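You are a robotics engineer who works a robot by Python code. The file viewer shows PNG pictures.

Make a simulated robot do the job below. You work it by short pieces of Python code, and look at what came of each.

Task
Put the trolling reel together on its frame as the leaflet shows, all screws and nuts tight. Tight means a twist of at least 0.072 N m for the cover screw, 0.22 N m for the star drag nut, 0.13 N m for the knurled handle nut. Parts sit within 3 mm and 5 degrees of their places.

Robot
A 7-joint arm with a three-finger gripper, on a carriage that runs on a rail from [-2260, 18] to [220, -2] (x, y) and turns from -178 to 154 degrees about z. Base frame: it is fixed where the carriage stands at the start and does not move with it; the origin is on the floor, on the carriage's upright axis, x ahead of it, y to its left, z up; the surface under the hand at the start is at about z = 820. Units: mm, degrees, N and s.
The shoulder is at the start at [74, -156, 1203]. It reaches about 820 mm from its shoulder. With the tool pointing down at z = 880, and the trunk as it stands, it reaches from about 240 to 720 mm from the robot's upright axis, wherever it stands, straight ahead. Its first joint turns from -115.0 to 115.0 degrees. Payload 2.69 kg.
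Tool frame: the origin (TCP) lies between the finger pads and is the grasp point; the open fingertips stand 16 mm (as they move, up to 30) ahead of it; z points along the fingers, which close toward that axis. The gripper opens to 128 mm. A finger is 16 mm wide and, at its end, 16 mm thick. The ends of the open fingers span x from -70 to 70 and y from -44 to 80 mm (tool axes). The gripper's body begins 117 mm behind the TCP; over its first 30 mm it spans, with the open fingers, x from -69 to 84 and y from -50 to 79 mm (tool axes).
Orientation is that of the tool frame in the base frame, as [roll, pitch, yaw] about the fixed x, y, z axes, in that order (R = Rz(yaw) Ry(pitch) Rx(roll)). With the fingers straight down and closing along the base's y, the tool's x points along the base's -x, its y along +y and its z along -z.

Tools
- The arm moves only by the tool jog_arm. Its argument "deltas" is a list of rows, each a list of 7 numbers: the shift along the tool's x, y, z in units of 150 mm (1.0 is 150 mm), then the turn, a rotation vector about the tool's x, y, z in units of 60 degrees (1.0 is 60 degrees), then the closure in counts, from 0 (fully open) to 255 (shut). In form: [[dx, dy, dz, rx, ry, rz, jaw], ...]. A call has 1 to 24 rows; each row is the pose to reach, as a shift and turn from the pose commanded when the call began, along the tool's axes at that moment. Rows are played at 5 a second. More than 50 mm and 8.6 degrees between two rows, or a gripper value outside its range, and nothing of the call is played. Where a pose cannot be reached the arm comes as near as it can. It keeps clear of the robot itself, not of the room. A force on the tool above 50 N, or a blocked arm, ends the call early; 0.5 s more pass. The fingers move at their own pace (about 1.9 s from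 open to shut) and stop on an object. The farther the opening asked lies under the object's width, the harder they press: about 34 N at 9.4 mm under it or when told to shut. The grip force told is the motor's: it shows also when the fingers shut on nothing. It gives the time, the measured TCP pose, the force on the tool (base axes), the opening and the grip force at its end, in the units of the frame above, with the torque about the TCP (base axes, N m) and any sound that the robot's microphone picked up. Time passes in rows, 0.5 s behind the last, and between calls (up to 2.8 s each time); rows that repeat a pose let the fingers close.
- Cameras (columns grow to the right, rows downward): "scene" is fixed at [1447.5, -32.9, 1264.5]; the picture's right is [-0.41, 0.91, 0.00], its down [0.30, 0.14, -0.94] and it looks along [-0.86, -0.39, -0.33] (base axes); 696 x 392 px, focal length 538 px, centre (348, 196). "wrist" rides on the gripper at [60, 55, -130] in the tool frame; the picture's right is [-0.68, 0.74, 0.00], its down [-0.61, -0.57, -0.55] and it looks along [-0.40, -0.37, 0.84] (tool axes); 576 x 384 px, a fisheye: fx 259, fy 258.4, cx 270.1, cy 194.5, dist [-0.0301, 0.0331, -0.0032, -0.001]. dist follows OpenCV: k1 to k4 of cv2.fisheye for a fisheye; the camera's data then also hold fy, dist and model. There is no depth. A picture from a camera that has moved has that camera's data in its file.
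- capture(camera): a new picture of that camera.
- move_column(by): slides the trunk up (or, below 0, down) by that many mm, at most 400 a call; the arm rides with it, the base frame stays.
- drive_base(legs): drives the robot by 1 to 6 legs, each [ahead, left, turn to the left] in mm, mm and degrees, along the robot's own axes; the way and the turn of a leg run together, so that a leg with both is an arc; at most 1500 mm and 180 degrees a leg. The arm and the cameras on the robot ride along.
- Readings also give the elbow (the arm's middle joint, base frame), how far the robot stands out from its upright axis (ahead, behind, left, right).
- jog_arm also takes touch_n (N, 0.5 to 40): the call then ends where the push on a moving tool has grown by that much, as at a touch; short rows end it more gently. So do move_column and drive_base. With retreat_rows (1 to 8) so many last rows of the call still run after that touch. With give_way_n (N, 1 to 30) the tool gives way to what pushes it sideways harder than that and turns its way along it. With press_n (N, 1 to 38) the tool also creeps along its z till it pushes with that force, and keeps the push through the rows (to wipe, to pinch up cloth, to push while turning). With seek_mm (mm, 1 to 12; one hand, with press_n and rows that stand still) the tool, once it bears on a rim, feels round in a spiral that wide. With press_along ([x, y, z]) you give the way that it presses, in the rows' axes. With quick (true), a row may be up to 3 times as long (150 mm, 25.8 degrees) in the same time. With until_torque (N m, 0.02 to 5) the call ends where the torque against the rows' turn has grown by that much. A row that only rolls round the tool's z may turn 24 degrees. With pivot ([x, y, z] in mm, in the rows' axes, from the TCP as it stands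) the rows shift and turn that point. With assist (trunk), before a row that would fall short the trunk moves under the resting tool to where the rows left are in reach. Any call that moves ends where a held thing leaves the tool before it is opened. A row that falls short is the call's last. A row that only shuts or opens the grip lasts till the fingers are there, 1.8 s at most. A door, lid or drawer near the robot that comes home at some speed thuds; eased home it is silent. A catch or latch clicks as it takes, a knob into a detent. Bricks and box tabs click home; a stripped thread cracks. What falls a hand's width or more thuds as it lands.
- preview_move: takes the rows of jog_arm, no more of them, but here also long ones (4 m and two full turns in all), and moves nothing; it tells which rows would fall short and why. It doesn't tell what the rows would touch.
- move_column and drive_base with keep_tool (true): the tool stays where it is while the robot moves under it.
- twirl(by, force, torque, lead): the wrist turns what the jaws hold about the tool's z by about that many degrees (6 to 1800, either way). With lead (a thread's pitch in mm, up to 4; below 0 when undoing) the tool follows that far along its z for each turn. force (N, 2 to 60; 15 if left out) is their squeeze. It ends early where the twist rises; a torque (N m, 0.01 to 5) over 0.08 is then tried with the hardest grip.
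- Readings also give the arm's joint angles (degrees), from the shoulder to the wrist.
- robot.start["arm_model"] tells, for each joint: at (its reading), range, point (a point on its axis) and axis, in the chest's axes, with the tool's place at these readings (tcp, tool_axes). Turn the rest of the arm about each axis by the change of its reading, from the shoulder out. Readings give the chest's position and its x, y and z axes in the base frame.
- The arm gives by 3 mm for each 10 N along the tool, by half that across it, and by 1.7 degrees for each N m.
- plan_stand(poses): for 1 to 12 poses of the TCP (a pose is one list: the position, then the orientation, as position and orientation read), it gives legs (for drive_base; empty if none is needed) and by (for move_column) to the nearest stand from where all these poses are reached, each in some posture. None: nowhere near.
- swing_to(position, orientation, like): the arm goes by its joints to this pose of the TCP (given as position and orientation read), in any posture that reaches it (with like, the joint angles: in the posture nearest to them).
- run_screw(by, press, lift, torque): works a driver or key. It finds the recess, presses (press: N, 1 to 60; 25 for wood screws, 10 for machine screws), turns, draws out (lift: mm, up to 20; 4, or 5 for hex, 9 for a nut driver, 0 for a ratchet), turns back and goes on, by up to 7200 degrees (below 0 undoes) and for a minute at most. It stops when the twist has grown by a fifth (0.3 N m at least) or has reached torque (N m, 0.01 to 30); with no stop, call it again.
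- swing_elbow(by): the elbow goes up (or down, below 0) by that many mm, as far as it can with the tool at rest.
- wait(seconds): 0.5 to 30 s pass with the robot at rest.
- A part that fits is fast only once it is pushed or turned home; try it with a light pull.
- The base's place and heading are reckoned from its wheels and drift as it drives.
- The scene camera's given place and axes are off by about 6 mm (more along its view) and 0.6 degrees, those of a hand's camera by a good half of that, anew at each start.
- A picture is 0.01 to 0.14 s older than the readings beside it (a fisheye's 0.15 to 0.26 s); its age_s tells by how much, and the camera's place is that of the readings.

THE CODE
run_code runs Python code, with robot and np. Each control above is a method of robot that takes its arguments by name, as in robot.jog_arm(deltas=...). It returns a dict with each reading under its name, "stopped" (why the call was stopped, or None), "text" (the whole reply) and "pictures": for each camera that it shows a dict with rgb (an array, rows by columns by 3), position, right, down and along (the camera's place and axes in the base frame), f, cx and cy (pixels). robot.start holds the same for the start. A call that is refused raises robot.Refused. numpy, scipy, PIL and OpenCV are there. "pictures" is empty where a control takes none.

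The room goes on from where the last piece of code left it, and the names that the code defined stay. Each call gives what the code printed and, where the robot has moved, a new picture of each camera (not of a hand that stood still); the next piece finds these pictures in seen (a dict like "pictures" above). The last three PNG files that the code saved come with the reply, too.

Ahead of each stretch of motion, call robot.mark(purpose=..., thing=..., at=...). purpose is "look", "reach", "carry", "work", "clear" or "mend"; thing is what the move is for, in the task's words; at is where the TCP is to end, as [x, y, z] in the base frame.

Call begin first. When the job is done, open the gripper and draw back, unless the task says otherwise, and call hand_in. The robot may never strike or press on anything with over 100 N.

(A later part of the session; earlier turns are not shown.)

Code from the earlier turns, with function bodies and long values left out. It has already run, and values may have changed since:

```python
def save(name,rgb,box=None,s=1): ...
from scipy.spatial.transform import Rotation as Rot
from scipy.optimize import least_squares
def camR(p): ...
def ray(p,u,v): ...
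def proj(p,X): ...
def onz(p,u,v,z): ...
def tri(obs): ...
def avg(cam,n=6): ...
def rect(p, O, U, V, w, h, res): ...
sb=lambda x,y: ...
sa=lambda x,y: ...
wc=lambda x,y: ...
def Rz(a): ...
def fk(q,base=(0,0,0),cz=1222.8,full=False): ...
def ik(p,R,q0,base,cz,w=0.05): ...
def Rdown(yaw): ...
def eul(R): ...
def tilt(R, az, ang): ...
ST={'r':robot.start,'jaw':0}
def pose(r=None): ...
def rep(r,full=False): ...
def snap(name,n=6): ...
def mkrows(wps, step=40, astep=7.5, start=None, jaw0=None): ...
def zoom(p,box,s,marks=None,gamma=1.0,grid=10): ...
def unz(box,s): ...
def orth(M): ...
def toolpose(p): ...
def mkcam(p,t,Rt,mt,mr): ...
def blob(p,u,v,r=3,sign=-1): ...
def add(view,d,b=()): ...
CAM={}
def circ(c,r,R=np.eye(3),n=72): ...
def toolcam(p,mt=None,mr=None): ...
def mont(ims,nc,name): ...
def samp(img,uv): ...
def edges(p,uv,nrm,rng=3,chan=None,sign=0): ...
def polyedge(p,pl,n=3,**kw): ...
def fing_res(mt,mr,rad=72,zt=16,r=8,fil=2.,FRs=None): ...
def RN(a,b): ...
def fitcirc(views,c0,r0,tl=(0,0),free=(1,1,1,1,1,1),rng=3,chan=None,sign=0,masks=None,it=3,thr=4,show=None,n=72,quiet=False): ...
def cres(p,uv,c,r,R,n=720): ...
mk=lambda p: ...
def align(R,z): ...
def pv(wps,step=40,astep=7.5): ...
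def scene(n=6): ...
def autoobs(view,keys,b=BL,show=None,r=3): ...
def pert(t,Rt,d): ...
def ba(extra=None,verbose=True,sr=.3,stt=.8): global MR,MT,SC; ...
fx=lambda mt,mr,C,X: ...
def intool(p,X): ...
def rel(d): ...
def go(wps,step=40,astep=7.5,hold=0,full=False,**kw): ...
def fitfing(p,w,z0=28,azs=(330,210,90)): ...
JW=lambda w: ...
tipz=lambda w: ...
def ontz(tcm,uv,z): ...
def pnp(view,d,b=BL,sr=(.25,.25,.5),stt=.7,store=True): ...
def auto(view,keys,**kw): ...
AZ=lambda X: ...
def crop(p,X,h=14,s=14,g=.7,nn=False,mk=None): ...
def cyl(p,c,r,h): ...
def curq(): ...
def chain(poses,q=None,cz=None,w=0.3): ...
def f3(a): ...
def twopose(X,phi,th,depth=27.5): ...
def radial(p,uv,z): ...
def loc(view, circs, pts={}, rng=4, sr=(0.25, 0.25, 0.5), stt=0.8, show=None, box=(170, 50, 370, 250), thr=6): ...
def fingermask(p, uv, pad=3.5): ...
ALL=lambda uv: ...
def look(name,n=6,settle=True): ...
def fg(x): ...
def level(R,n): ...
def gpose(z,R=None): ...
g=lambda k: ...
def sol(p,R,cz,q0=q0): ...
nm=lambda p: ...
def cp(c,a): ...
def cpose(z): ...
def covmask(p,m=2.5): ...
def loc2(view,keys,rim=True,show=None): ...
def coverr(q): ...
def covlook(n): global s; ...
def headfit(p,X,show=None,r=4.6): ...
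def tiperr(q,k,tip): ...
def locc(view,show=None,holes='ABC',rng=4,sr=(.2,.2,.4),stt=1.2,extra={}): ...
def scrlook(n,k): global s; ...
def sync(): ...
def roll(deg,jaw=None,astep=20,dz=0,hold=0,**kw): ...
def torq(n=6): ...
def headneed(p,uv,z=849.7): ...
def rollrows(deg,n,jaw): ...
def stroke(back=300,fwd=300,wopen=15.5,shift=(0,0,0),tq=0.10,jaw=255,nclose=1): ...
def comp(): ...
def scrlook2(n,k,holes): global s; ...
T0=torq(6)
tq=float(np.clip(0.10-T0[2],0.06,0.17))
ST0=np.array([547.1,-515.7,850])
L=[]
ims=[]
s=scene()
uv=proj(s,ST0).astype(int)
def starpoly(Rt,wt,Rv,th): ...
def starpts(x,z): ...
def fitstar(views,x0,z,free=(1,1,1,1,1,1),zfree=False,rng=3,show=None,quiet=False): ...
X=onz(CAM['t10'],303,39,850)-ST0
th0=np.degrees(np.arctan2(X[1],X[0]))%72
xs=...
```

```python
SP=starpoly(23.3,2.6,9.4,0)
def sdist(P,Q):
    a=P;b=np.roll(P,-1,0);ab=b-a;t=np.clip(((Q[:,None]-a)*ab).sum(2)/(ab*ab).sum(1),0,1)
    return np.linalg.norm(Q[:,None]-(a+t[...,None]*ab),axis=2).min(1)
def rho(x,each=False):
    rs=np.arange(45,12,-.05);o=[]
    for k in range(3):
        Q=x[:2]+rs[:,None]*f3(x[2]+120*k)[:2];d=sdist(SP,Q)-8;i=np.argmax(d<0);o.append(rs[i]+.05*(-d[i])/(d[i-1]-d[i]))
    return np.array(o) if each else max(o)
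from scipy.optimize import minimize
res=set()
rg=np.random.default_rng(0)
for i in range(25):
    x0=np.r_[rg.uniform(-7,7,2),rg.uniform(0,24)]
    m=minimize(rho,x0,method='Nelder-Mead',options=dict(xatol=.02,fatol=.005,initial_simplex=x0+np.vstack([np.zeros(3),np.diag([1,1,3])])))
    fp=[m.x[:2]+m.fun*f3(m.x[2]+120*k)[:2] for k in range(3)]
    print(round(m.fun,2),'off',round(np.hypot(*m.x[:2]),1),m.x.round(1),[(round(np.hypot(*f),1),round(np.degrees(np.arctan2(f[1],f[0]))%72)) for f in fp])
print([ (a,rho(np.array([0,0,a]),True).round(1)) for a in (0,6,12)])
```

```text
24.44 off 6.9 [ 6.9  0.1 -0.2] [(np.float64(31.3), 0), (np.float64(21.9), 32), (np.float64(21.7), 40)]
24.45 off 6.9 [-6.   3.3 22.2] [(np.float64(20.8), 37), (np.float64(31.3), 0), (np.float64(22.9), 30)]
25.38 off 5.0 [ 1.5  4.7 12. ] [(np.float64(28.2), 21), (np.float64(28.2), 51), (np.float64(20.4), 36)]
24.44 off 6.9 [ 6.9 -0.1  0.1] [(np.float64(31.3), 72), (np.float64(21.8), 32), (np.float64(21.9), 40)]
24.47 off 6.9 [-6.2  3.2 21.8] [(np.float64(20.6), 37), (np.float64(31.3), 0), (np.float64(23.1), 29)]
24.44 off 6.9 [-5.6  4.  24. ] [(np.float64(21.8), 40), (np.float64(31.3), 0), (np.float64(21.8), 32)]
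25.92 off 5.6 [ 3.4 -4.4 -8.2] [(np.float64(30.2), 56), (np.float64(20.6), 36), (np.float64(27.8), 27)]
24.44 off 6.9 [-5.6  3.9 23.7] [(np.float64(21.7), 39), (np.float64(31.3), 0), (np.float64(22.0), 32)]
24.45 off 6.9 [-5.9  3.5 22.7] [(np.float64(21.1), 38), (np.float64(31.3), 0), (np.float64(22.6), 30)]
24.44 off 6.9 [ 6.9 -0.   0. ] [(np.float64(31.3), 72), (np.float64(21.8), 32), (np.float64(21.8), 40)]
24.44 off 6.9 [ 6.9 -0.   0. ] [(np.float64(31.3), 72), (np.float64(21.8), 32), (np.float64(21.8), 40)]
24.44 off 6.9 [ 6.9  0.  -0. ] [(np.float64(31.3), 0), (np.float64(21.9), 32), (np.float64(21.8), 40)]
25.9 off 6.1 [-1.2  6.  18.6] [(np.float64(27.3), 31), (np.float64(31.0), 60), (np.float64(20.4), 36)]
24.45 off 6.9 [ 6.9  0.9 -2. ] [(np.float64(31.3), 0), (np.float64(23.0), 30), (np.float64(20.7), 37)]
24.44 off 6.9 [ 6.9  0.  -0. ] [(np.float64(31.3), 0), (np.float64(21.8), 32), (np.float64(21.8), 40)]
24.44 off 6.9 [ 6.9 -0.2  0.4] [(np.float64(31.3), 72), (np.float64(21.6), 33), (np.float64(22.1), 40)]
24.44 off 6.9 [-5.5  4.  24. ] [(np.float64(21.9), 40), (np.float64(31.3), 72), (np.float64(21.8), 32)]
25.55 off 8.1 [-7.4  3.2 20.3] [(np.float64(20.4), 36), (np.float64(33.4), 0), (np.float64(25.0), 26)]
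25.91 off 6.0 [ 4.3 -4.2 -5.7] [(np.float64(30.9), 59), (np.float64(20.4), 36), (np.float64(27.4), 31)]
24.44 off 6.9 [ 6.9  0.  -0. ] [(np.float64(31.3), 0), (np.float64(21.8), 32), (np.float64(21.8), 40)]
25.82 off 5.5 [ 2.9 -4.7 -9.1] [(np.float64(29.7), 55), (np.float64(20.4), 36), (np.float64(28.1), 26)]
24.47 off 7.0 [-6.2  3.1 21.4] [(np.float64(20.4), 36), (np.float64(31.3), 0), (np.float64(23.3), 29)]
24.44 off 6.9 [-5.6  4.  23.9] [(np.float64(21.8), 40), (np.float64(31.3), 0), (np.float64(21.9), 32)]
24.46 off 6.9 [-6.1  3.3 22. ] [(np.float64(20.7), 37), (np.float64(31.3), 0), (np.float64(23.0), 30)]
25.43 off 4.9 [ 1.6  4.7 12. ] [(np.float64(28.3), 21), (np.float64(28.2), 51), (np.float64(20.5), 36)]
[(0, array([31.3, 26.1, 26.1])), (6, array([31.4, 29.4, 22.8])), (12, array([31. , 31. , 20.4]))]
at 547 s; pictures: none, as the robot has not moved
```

```python
p0,R0=ST['cmd']
robot.mark(purpose='clear',thing='cover screw',at=[536,-400,1000])
r=go([(p0+[0,0,1.5],None,JW(16))])
PHI=39.6+216;Ys=105.6
G=np.r_[xs[:2]+6.9*f3(PHI)[:2],871.2]
wp=[(p0+[0,0,22],Rdown(-22),JW(20),22),([532,-425,1003],Rdown(-2),JW(30),35),([535,-490,1000],Rdown(45),JW(46),45),([543,-524,960],Rdown(85),None,45),(G+[0,-1,45],Rdown(102),None,30),(G+[0,0,24],Rdown(Ys),None,25)]
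t=robot.preview_move(deltas=mkrows(wp,40,8.3,start=ST['cmd']))['text'];print(t)
assert 'every row' in t
robot.mark(purpose='reach',thing='star drag nut',at=[float(v) for v in G])
r=go(wp,astep=8.3)
p=look('r1')
x=fitstar([p],xs[:6],849.9,free=(1,1,1,0,0,0),show='a.png')
def starneed(p,x):
    phi=x[2]+216;g=np.r_[x[:2]+6.9*f3(phi)[:2],x[6]+21.3];print('need',(g-p['t']).round(2),'yaw',round(phi-150-eul(p['Rtool'])[2],2));return g-p['t'],phi-150-eul(p['Rtool'])[2]
d,da=starneed(p,x)
```

```text
pos [537.5, -400.8, 958.9] ori [-180.0, 0.0, -27.8] F [0.0, 0.6, -0.1] T [0.01, 0.01, -0.02] w 16.7 g 0.1 q [-22.6, 63.0, 27.5, 103.4, -15.3, 57.3, 121.1] cz 1126.8 | stopped: None
   > joints allow a turn about the tool's z of: [50.0, -310.0]
   err [ 1.4 -1.3 -0.5] [0.05 0.09 0.1 ]
every row is in reach
pos [544.6, -522.4, 895.5] ori [-179.9, 0.1, 105.2] F [-0.2, 0.2, -0.3] T [-0.01, -0.01, 0.01] w 46.2 g 0.2 q [6.7, 30.8, 44.6, 87.7, -14.9, 55.6, -8.7] cz 1126.8 | stopped: None
   > joints allow a turn about the tool's z of: [190.0, -170.0]
   err [-1.6  0.2  0.3] [-0.12  0.07 -0.4 ]
star [ 546.31 -515.69   39.46   23.3     2.42    9.26  849.9 ] n 63 mad 0.12
need [  0.54   1.31 -24.88] yaw 0.27
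at 553 s; pictures: scene, wrist, a.png
```

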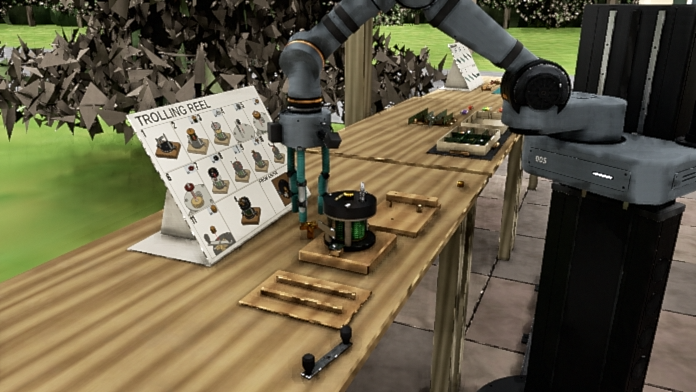

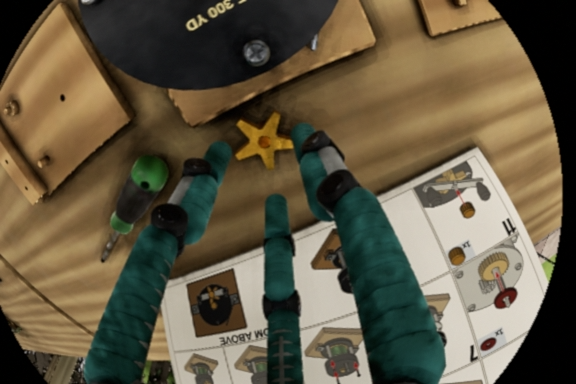

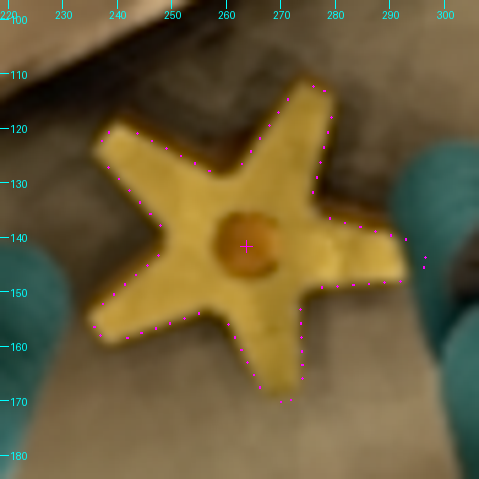

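```python
p0,R0=ST['cmd']
r=go([(p0+[d[0],d[1],-10],Rz(0.3)@R0,None,10),(p0+d+[0,0,.6],None,JW(43),7)],touch_n=3)
p=look('r2')
x=fitstar([p],x[:6],849.9,free=(1,1,1,0,0,0),show='a.png');d,da=starneed(p,x)
```

```text
pos [545.6, -521.4, 872.3] ori [-179.9, 0.1, 105.7] F [0.2, 0.2, 0.0] T [-0.02, 0.02, -0.01] w 43.6 g 0.1 q [5.9, 31.6, 47.4, 88.7, -13.6, 51.1, -7.7] cz 1126.8 | stopped: None
   > joints allow a turn about the tool's z of: [190.0, -170.0]
   err [-1.1 -0.1  1.4] [-0.12  0.07 -0.2 ]
star [ 545.57 -515.43   39.67   23.3     2.42    9.26  849.9 ] n 54 mad 0.11
need [-1.5  -1.71 -1.33] yaw -0.13
at 555 s; pictures: scene, wrist, a.png
```

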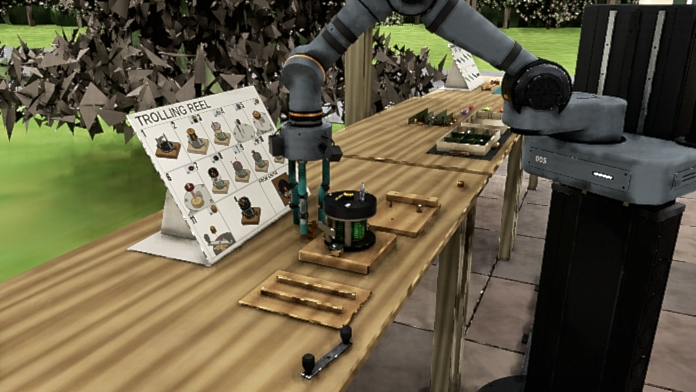

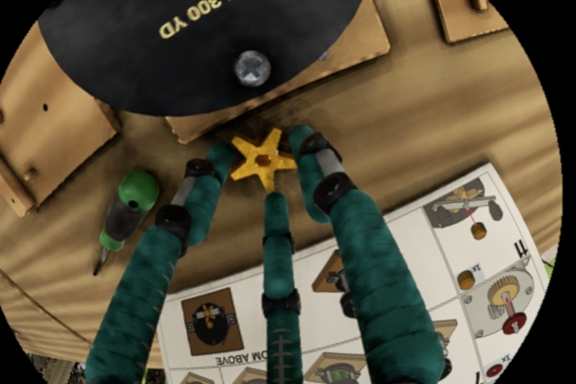

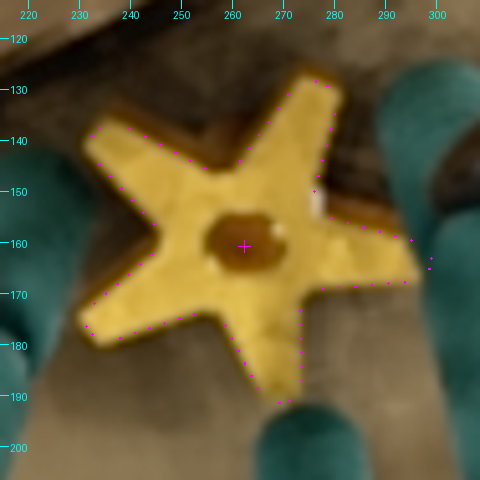

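```python
p0,R0=ST['cmd']
r=go([(p0+[-.9,-1.4,-1.0],None,JW(39.5)),(None,None,JW(36))],hold=1)
p=look('r3')
x=fitstar([p],x[:6],849.9,free=(1,1,1,0,0,0),show='a.png');d,da=starneed(p,x)
```

```text
pos [545.5, -523.9, 870.9] ori [-179.9, 0.1, 105.8] F [0.7, 0.0, 0.6] T [0.04, -0.03, -0.02] w 36.3 g 0.1 q [6.1, 31.4, 47.8, 88.2, -13.6, 51.1, -7.8] cz 1126.8 | stopped: None
   > mean force: [-0.13, -0.15, 0.1]
   > joints allow a turn about the tool's z of: [190.0, -170.0]
   err [-0.3 -1.2  1. ] [-0.12  0.07 -0.1 ]
star [ 546.09 -516.48   39.63   23.3     2.42    9.26  849.9 ] n 42 mad 0.16
need [-0.59  0.56  0.89] yaw -0.14
at 556 s; pictures: scene, wrist, a.png
```

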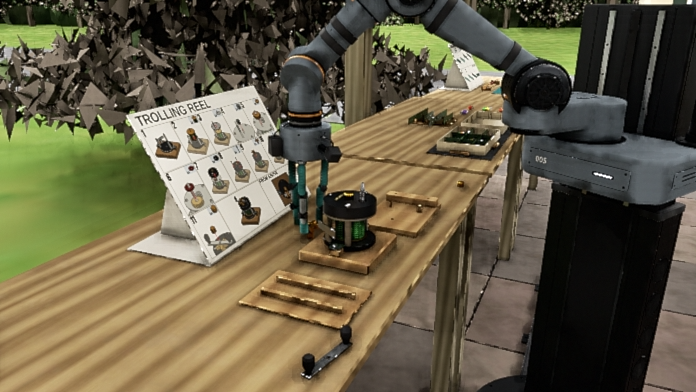

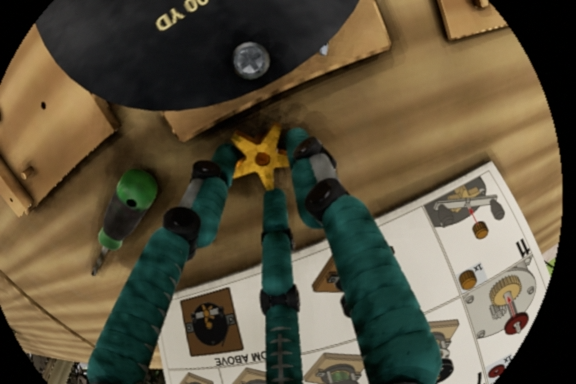

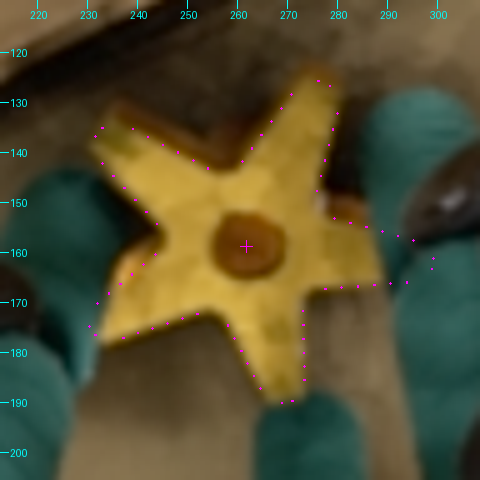

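```python
r=go([(None,None,JW(26))],hold=2)
p=look('r4');print(ST['r']['mean force'],ST['r']['gripper_width'],ST['r']['grasp_force'])
x=fitstar([p],x[:6],849.9,free=(1,1,1,0,0,0),show='a.png');d,da=starneed(p,x)
s=scene();zoom(s,(285,200,335,250),14,[],.7).save('b.png')
```

```text
pos [545.4, -524.0, 871.0] ori [-179.9, 0.1, 105.8] F [0.0, 0.9, 0.8] T [0.0, -0.04, 0.03] w 31.6 g 15.0 q [6.1, 31.4, 47.8, 88.3, -13.6, 51.1, -7.8] cz 1126.8 | stopped: None
   > mean force: [-0.25, 0.08, 0.05]
   > joints allow a turn about the tool's z of: [190.0, -170.0]
   err [-0.4 -1.3  1.1] [-0.12  0.07 -0.1 ]
[0.02, 0.21, 0.23] 31.6 14.8
star [ 545.53 -517.62   40.33   23.3     2.42    9.26  849.9 ] n 23 mad 0.18
need [-1.06 -0.59  0.94] yaw 0.55
at 558 s; pictures: scene, wrist, a.png, b.png
```

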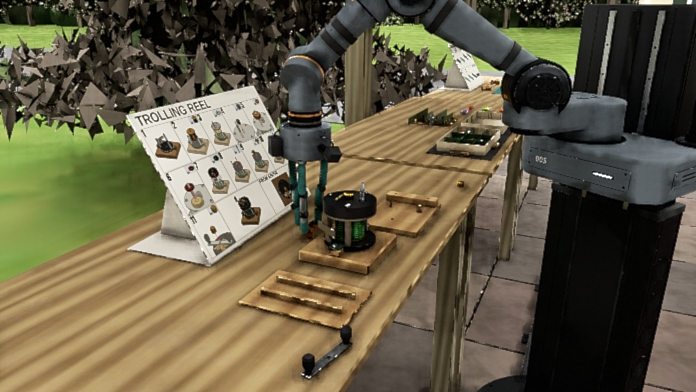

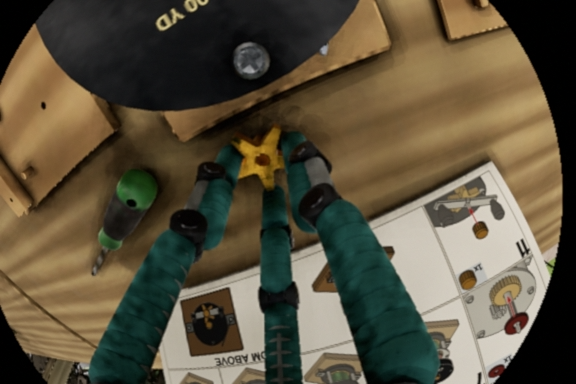

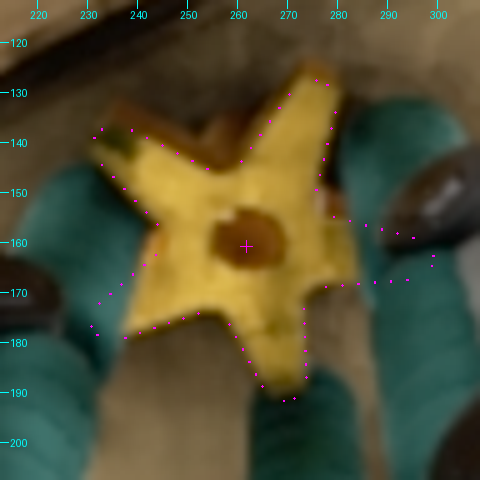

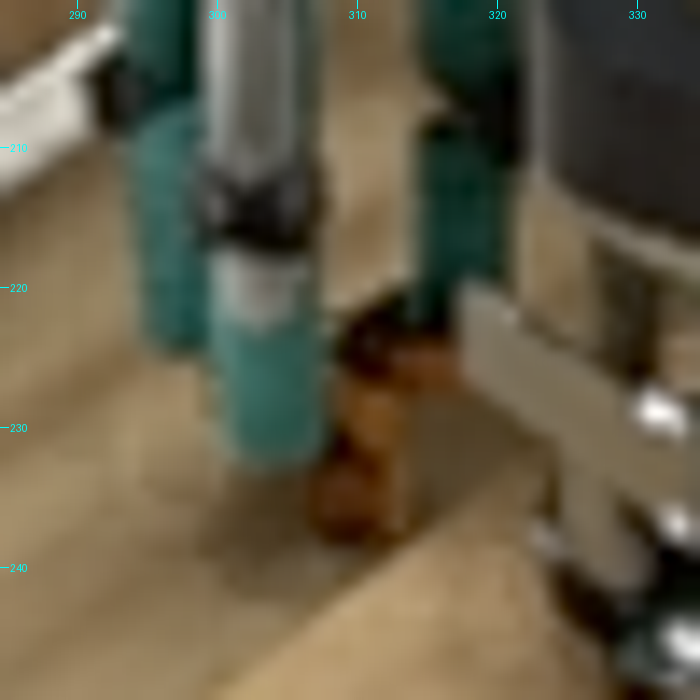

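```python
hc=fitcirc([p],[x[0],x[1],849.9],4.2,free=(1,1,0,1,0,0),rng=2,chan=(0,1,0),sign=1)
SCt=intool(p,hc[:3]);print(SCt,intool(p,[x[0],x[1],849.9]))
DS=np.array([577.7,-389.6,964.6])
Rs=Rdown(200)
def spose(z,R): return np.r_[DS[:2],z]-R@SCt   # z: star top
p0,R0=ST['cmd'];ST['cmd']=(p['t'].copy(),R0);p0=ST['cmd'][0]
wp=[(p0+[0,0,12],None,JW(23),12),(p0+[0,-2,70],Rdown(118),None,30),([550,-505,1005],Rdown(140),None,35),([568,-435,1032],Rdown(178),None,40),(spose(1006,Rs)+[0,-4,0],Rdown(197),None,25),(spose(1000,Rs),Rs,None,8)]
t=robot.preview_move(deltas=mkrows(wp,40,8.3,start=ST['cmd']))['text'];print(t)
assert 'every row' in t
robot.mark(purpose='carry',thing='star drag nut',at=[float(v) for v in spose(960,Rs)])
r=go(wp,astep=8.3)
p=look('r5');q=locc('r5',holes='')
def starlook(q):
    global s
    top=q['t']+q['Rtool']@SCt;bot=q['t']+q['Rtool']@(SCt+[0,0,29.6]);print('top',top.round(2),'bot',bot.round(2),'need',(DS-bot).round(2))
    a=zoom(q,(225,115,305,195),10,[proj(q,circ(top,4.2,n=24)),proj(q,circ(bot,6.3,n=24)),proj(q,DS)],.7)
    s=scene();b=zoom(s,(340,150,390,210),13.3,[proj(s,top),proj(s,bot),proj(s,DS)],.7,grid=5)
    mont([a,b],2,'a.png');return DS-bot
d=starlook(q)
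```

```text
circle [ 546.15 -516.98  849.9     4.52    0.      0.  ] n 72 mad 0.28
[ 6.21  3.01 20.34] [ 5.77  2.24 20.34]
every row is in reach
pos [586.6, -391.6, 1021.6] ori [-180.0, 0.2, -160.3] F [0.3, 0.2, -0.2] T [0.0, 0.01, 0.01] w 31.6 g 20.6 q [11.2, 9.0, 14.8, 107.1, -18.5, 68.0, -89.8] cz 1126.8 | stopped: None
   > joints allow a turn about the tool's z of: [280.0, -90.0]
   err [ 2.  -1.3  1.3] [ 0.07 -0.19 -0.3 ]
loc r5 true [ 587.24 -391.31 1024.23] [-180.      0.2  -160.35] bias [0.46 0.67 1.7 ] [ 0.02 -0.04  0.01] edges 78 0.13 {}
top [ 580.44 -390.54 1003.87] bot [ 580.54 -390.5   974.28] need [-2.84  0.9  -9.68]
at 561 s; pictures: scene, wrist, a.png
```

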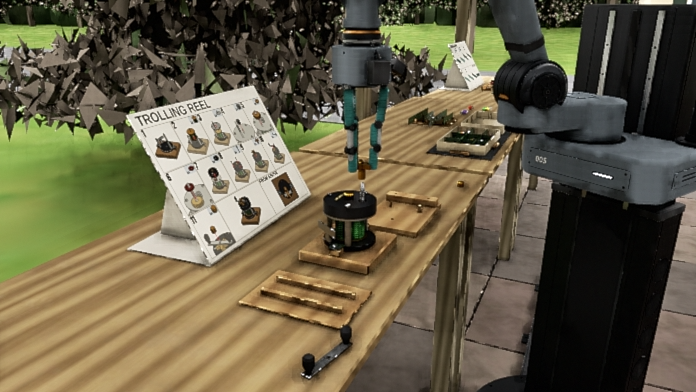

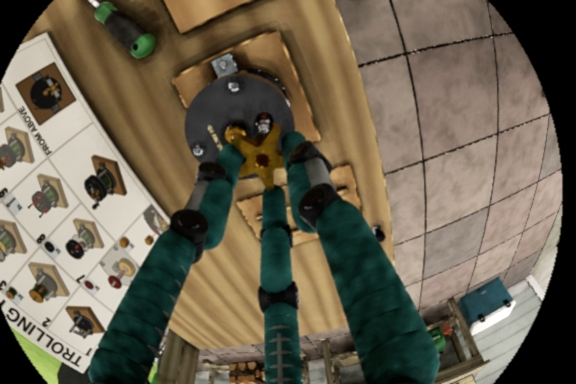

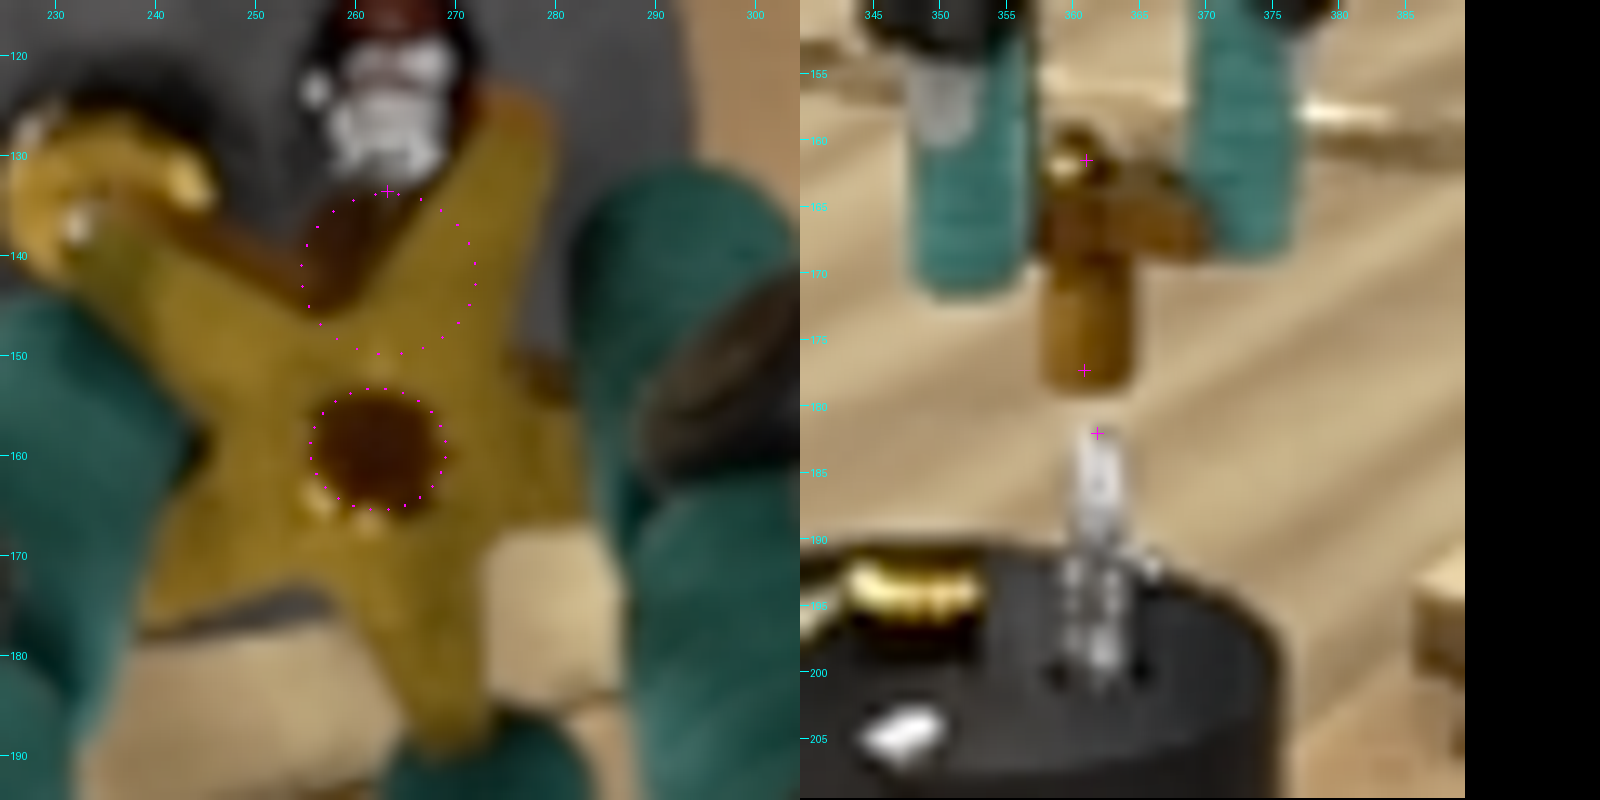

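```python
p0,R0=ST['cmd'];d=np.array([-2.2,.7,0])
r=go([(p0+d+[0,0,-3],None,None,2),(p0+d+[0,0,-14.5],None,None,2)],touch_n=2.5)
p=look('r6');q=locc('r6',holes='');d=starlook(q)
```

```text
pos [583.3, -388.5, 1006.2] ori [-180.0, 0.1, -160.4] F [1.0, -0.2, 0.3] T [-0.02, 0.04, -0.01] w 31.6 g 20.2 q [10.8, 9.5, 15.6, 110.3, -16.9, 63.1, -88.2] cz 1126.8 | stopped: None
   > joints allow a turn about the tool's z of: [280.0, -90.0]
   err [0.9 1.1 0.4] [ 0.03 -0.09 -0.4 ]
loc r6 true [ 584.77 -388.33 1007.5 ] [-179.98    0.27 -160.39] bias [0.82 0.53 1.4 ] [ 0.02 -0.08  0.02] edges 74 0.09 {}
top [ 578.   -387.55  987.14] bot [ 578.14 -387.51  957.54] need [-0.44 -2.09  7.06]
at 564 s; pictures: scene, wrist, a.png
```

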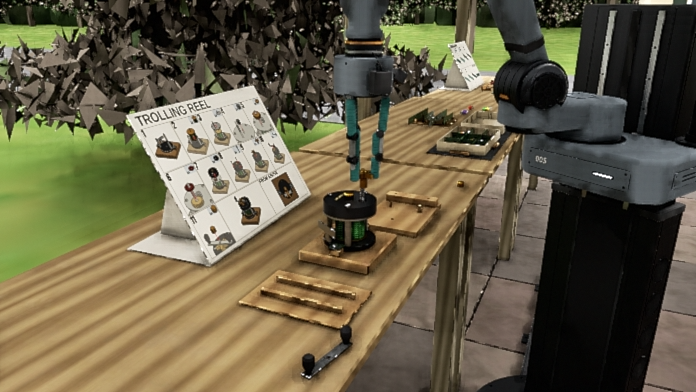

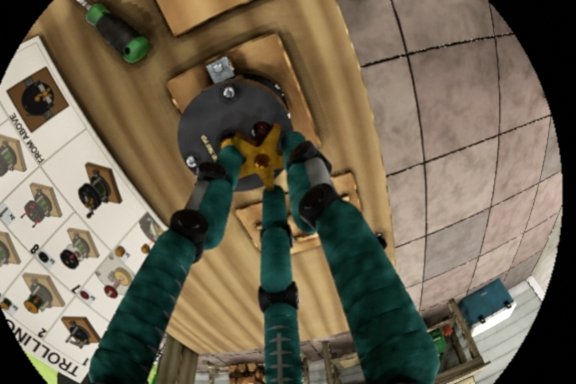

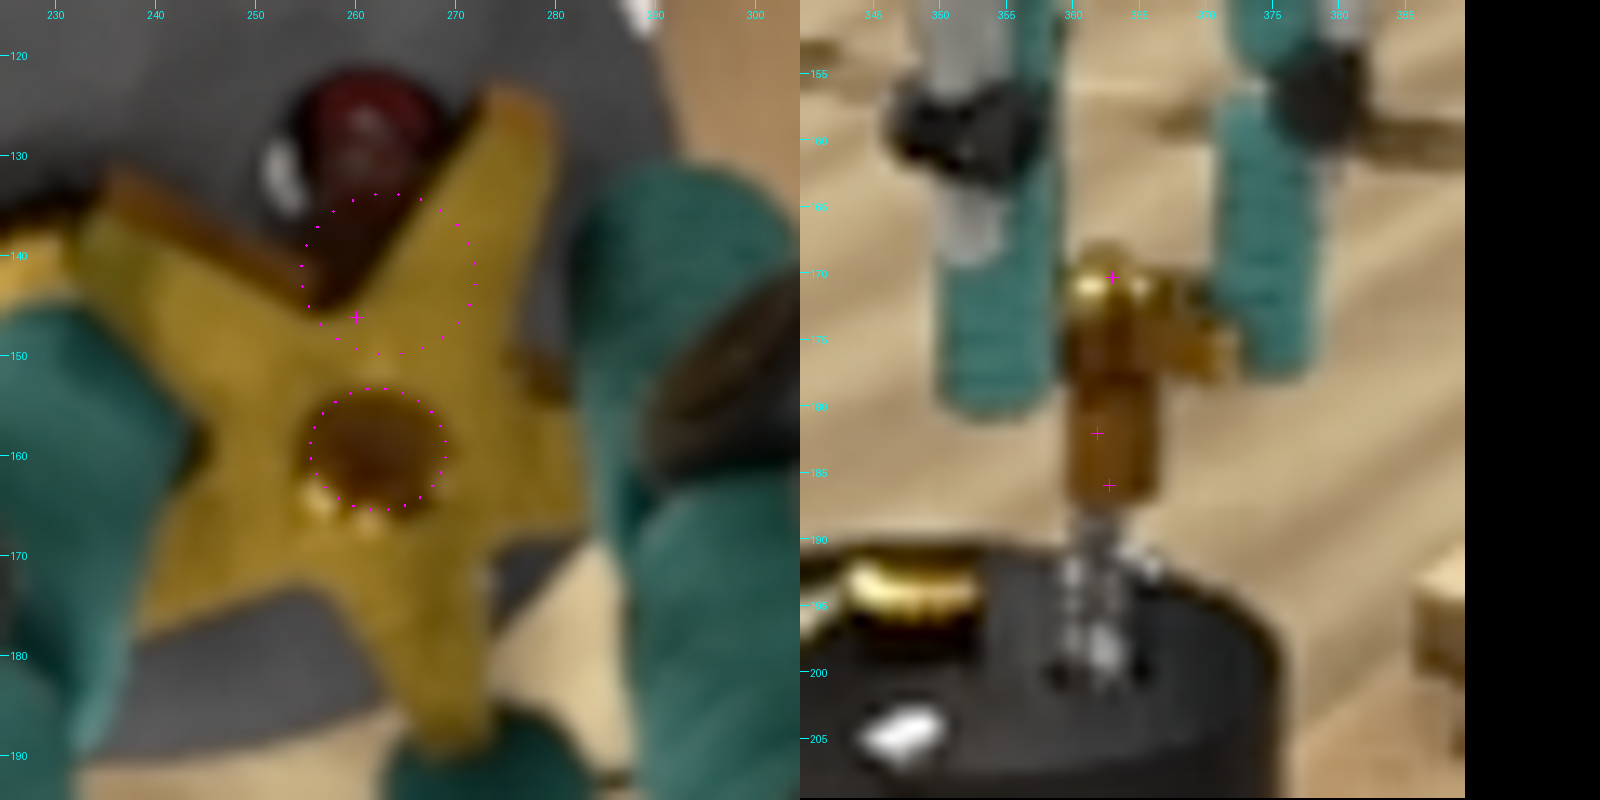

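```python
p0,R0=ST['cmd'];d=np.array([-.2,-1.8,0])
r=go([(p0+d,None,None,1),(p0+d+[0,0,-9],None,None,1.2),(p0+d+[0,0,-35],None,None,2.5)],touch_n=3)
p=look('r7');print(ST['r']['mean force']);q=locc('r7',holes='');d=starlook(q)
```

```text
pos [582.7, -390.8, 975.3] ori [179.9, 0.2, -160.4] F [-1.6, 2.3, -0.1] T [0.06, 0.01, -0.02] w 31.6 g 19.9 q [10.7, 10.1, 19.2, 113.6, -14.4, 55.1, -86.3] cz 1126.7 | stopped: stopped in row 21: the force on the tool changed by as much as was asked; the commanded pose now lies on the row's line, as far along as the tool got
   > joints allow a turn about the tool's z of: [270.0, -90.0]
   > stopped in row 21: the force on the tool changed by as much as was asked; the commanded pose now lies on the row's line, as far along as the tool got
   err [0.5 0.6 0. ] [ 0.16 -0.15 -0.4 ]
[-1.21, 2.25, -0.1]
loc r7 true [ 584.06 -390.1   975.81] [ 179.96    0.24 -160.41] bias [0.7  0.63 0.48] [ 0.03 -0.06  0.01] edges 65 0.1 {}
top [ 577.27 -389.3   955.45] bot [ 577.39 -389.24  925.85] need [ 0.31 -0.36 38.75]
at 569 s; pictures: scene, wrist, a.png
```

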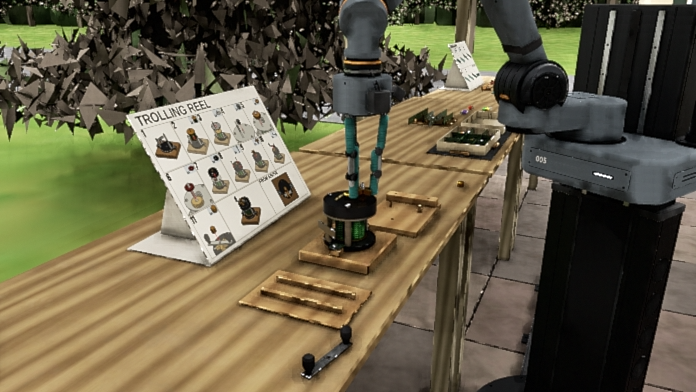

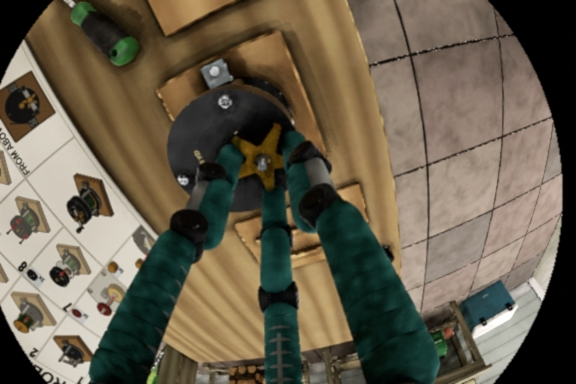

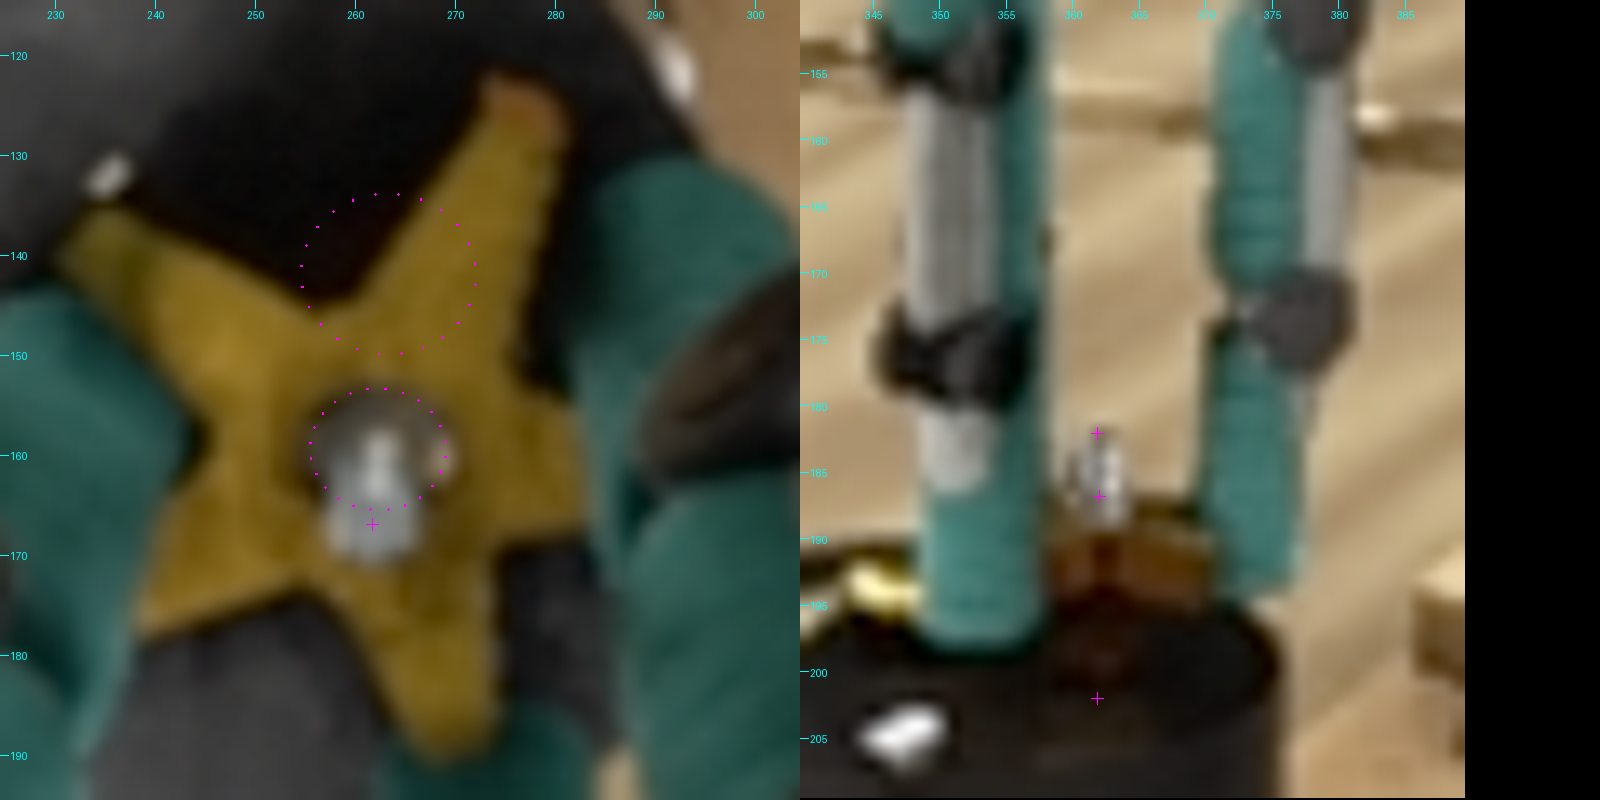

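```python
robot.mark(purpose='work',thing='star drag nut',at=[577.7,-389.6,972])
def pivroll(deg,n,piv,jaw,shift=(0,0,0),**kw):
    p0,R0=ST['cmd'];sh=R0.T@np.array(shift,float)/150
    rows=[[*map(float,sh),0.,0.,float(deg*i/n/60),float(jaw)] for i in range(1,n+1)]
    r=robot.jog_arm(deltas=rows,pivot=[float(v) for v in piv],**kw);rep(r);p,R=pose()
    if r['stopped']: ST['cmd']=(p,R)
    else:
        R1=R0@Rot.from_euler('z',deg,degrees=True).as_matrix();t=p0+np.array(shift,float)+R0@piv-R1@piv
        if 'press_n' in kw: t[2]=p[2]-0.3*kw['press_n']
        ST['cmd']=(t,R1);print('   err',(p-t).round(1))
    ST['jaw']=jaw;return r
PV=SCt+[0.1,0.6,0]   # true finger frame offset
p0,R0=ST['cmd']
r=go([(p0+[-.3,.45,0],None,None)],hold=1,press_n=3)
try:
    r=pivroll(240,16,PV,ST['jaw'],press_n=3,until_torque=0.15)
except robot.Refused as e:
    print('refused',e)
```

```text
pos [582.7, -390.8, 975.3] ori [179.9, 0.2, -160.4] F [-1.3, 1.7, 4.7] T [0.06, 0.02, 0.0] w 31.6 g 20.2 q [10.6, 10.1, 19.3, 113.6, -14.4, 55.0, -86.2] cz 1126.9 | stopped: None
   > joints allow a turn about the tool's z of: [270.0, -90.0]
   err [0.8 0.2 0.9] [ 0.16 -0.15 -0.4 ]
pos [572.2, -383.5, 972.6] ori [179.7, 0.0, -40.5] F [-1.1, 0.0, 2.8] T [0.02, -0.04, 0.03] w 31.6 g 19.8 q [-20.1, 53.3, 24.7, 104.4, -16.2, 59.3, 140.5] cz 1126.3 | stopped: None
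   > joints allow a turn about the tool's z of: [30.0, -340.0]
   err [ 0.  -0.6  0.9]
at 574 s; pictures: scene, wrist
```

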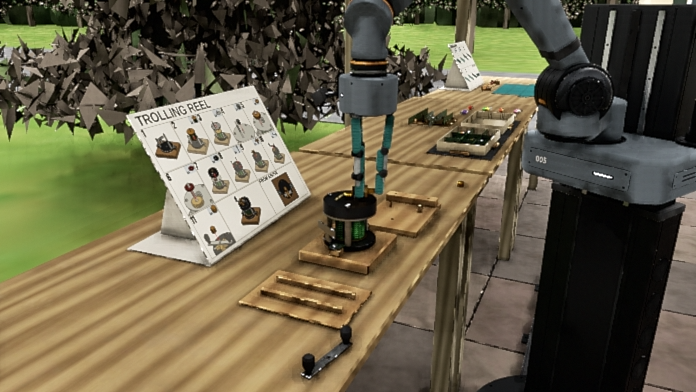

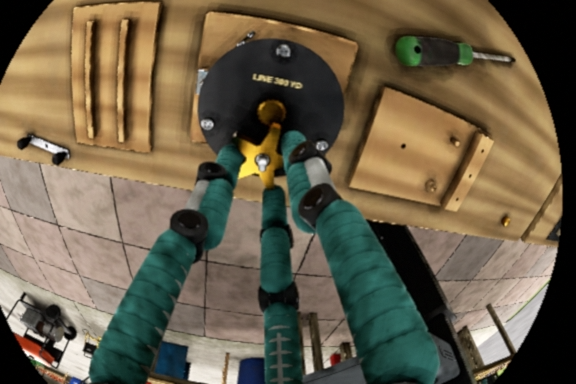

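```python
p=look('r8');print(ST['r']['mean force']);q=locc('r8',holes='');d=starlook(q)
x=fitstar([q],[*(q['t']+q['Rtool']@SCt)[:2],40.33+eul(q['Rtool'])[2]-105.8,*xs[3:6]],(q['t']+q['Rtool']@SCt)[2],free=(1,1,1,0,0,0),show='b.png')
```

```text
[-0.97, -0.38, 2.96]
loc r8 true [ 574.86 -383.84  974.28] [179.75  -0.17 -40.46] bias [ 1.9  -0.75  1.48] [-0.08 -0.14  0.04] edges 87 0.08 {}
top [ 577.62 -390.27  953.98] bot [ 577.6  -390.43  924.38] need [ 0.1   0.83 40.22]
star [ 577.7  -390.1  -105.13   23.3     2.42    9.26  953.98] n 25 mad 0.14
at 574 s; pictures: scene, wrist, a.png, b.png
```

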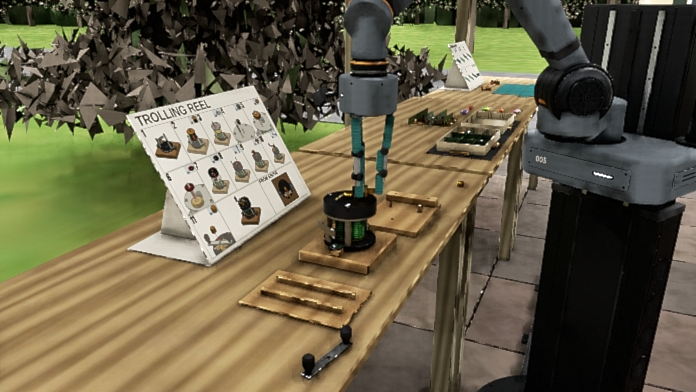

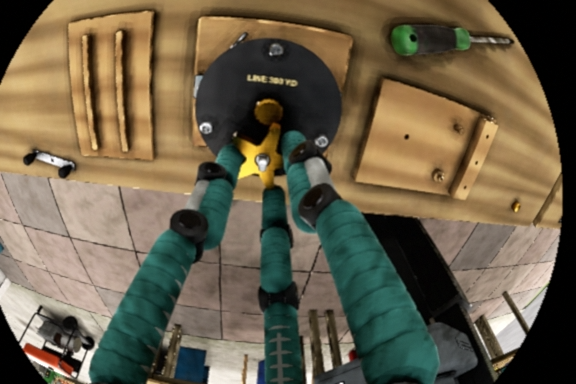

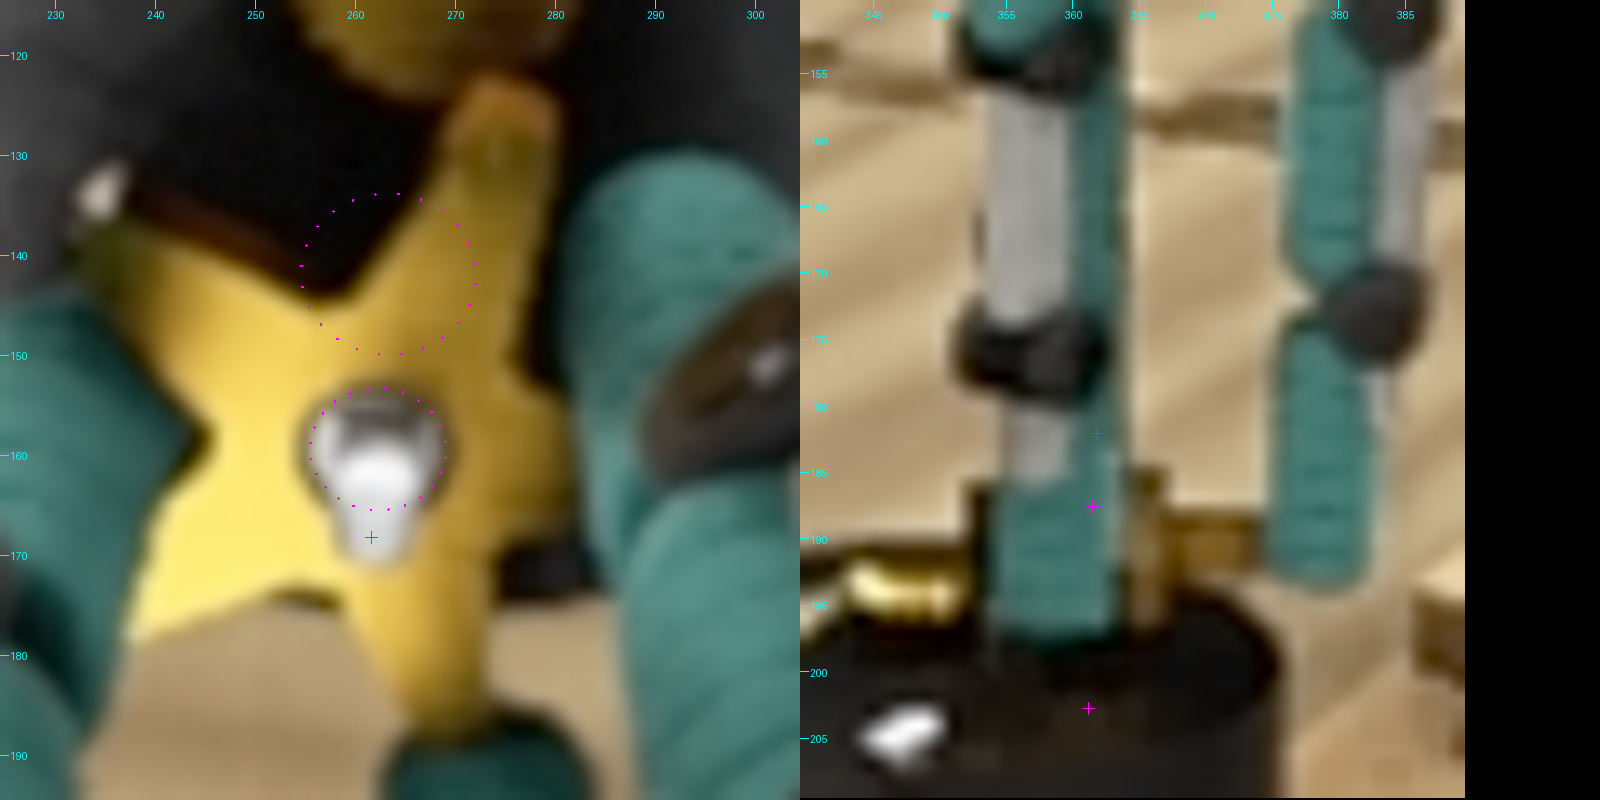

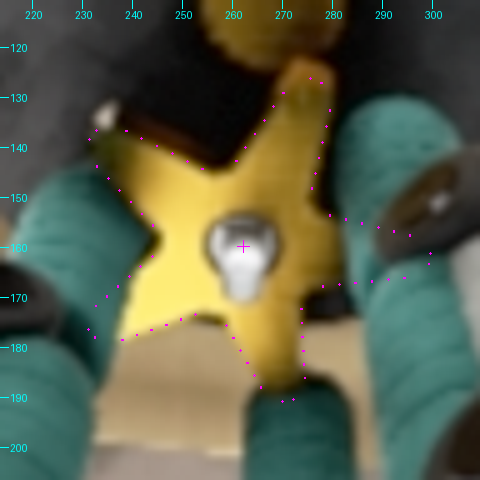

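```python
def pivrows(deg,n,jaw): return [[0.,0.,0.,0.,0.,float(deg*i/n/60),float(jaw)] for i in range(1,n+1)]
def starstroke(shift,tq=0.15,back=288):
    p0,R0=ST['cmd']
    sh=[float(v) for v in R0.T@np.array(shift,float)/150]
    rows=[sh+[0.,0.,0.,JW(62)]]*2+[sh+l[3:] for l in pivrows(-back,13,JW(62))]
    rows+=[rows[-1][:6]+[JW(23)]]*2
    r=robot.jog_arm(deltas=rows,pivot=[float(v) for v in PV]);rep(r)
    R1=R0@Rot.from_euler('z',-back,degrees=True).as_matrix();ST['cmd']=(p0+np.array(shift,float)+R0@PV-R1@PV,R1);ST['jaw']=JW(23)
    if r['stopped'] or not 30<r['gripper_width']<33.5 or np.linalg.norm(r['wrist_force'])>9: print('check');return None
    return pivroll(back,14,PV,JW(23),until_torque=tq)
r=starstroke((0,0,0.9))
```

```text
Traceback (most recent call last):
  File "code177", line 11, in <module>
    r=starstroke((0,0,0.9))
  File "code177", line 7, in starstroke
    r=robot.jog_arm(deltas=rows,pivot=[float(v) for v in PV]);rep(r)
Refused: row 3 steps farther than a row can; nothing moved
at 574 s; pictures: scene, wrist
```

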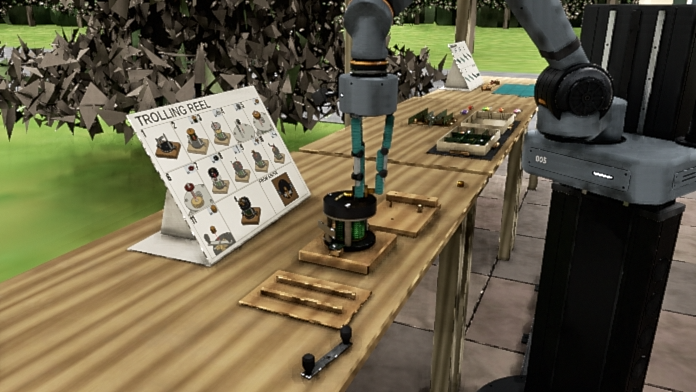

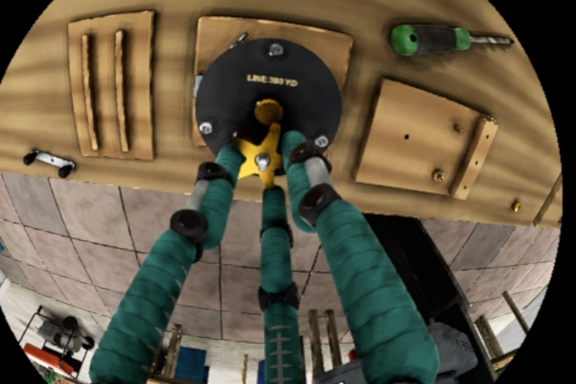

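```python
def starstroke(shift,tq=0.15,back=288):
    p0,R0=ST['cmd']
    sh=[float(v) for v in R0.T@np.array(shift,float)/150]
    rows=[sh+[0.,0.,0.,JW(38)],sh+[0.,0.,0.,JW(61)]]+[sh+l[3:] for l in pivrows(-back,20,JW(61))]
    rows+=[rows[-1],rows[-1][:6]+[JW(23)]]
    r=robot.jog_arm(deltas=rows,pivot=[float(v) for v in PV]);rep(r)
    R1=R0@Rot.from_euler('z',-back,degrees=True).as_matrix();ST['cmd']=(p0+np.array(shift,float)+R0@PV-R1@PV,R1);ST['jaw']=JW(23)
    if r['stopped'] or not 30<r['gripper_width']<33.5 or np.linalg.norm(r['wrist_force'])>9: print('check');return None
    return pivroll(back,20,PV,JW(23),until_torque=tq)
r=starstroke((0,0,0.7))
p=look('r9');print(ST['r']['mean force']);q=locc('r9',holes='');d=starlook(q)
```

```text
pos [582.2, -384.3, 973.5] ori [-179.8, -0.3, -112.1] F [2.6, 1.2, -0.5] T [0.04, 0.04, 0.02] w 31.6 g 20.0 q [19.4, -3.6, 18.0, 115.8, -14.5, 53.7, -128.8] cz 1127.8 | stopped: None
   > mean force: [0.86, 0.69, 0.11]
   > joints allow a turn about the tool's z of: [320.0, -50.0]
pos [573.6, -383.5, 972.3] ori [179.8, -0.1, -40.3] F [0.2, -2.4, 0.2] T [-0.02, -0.06, -0.04] w 31.6 g 20.3 q [-18.3, 51.1, 23.9, 106.1, -15.7, 58.2, 140.9] cz 1127.6 | stopped: None
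   > joints allow a turn about the tool's z of: [30.0, -330.0]
   err [ 1.4 -0.6 -0.1]
[0.64, -1.55, -0.01]
loc r9 true [ 575.04 -383.76  973.53] [179.89  -0.24 -40.23] bias [ 1.03 -0.91  0.41] [-0.06 -0.08  0.03] edges 88 0.08 {}
top [ 577.87 -390.16  953.23] bot [ 577.93 -390.28  923.63] need [-0.23  0.68 40.97]
at 586 s; pictures: scene, wrist, a.png
```

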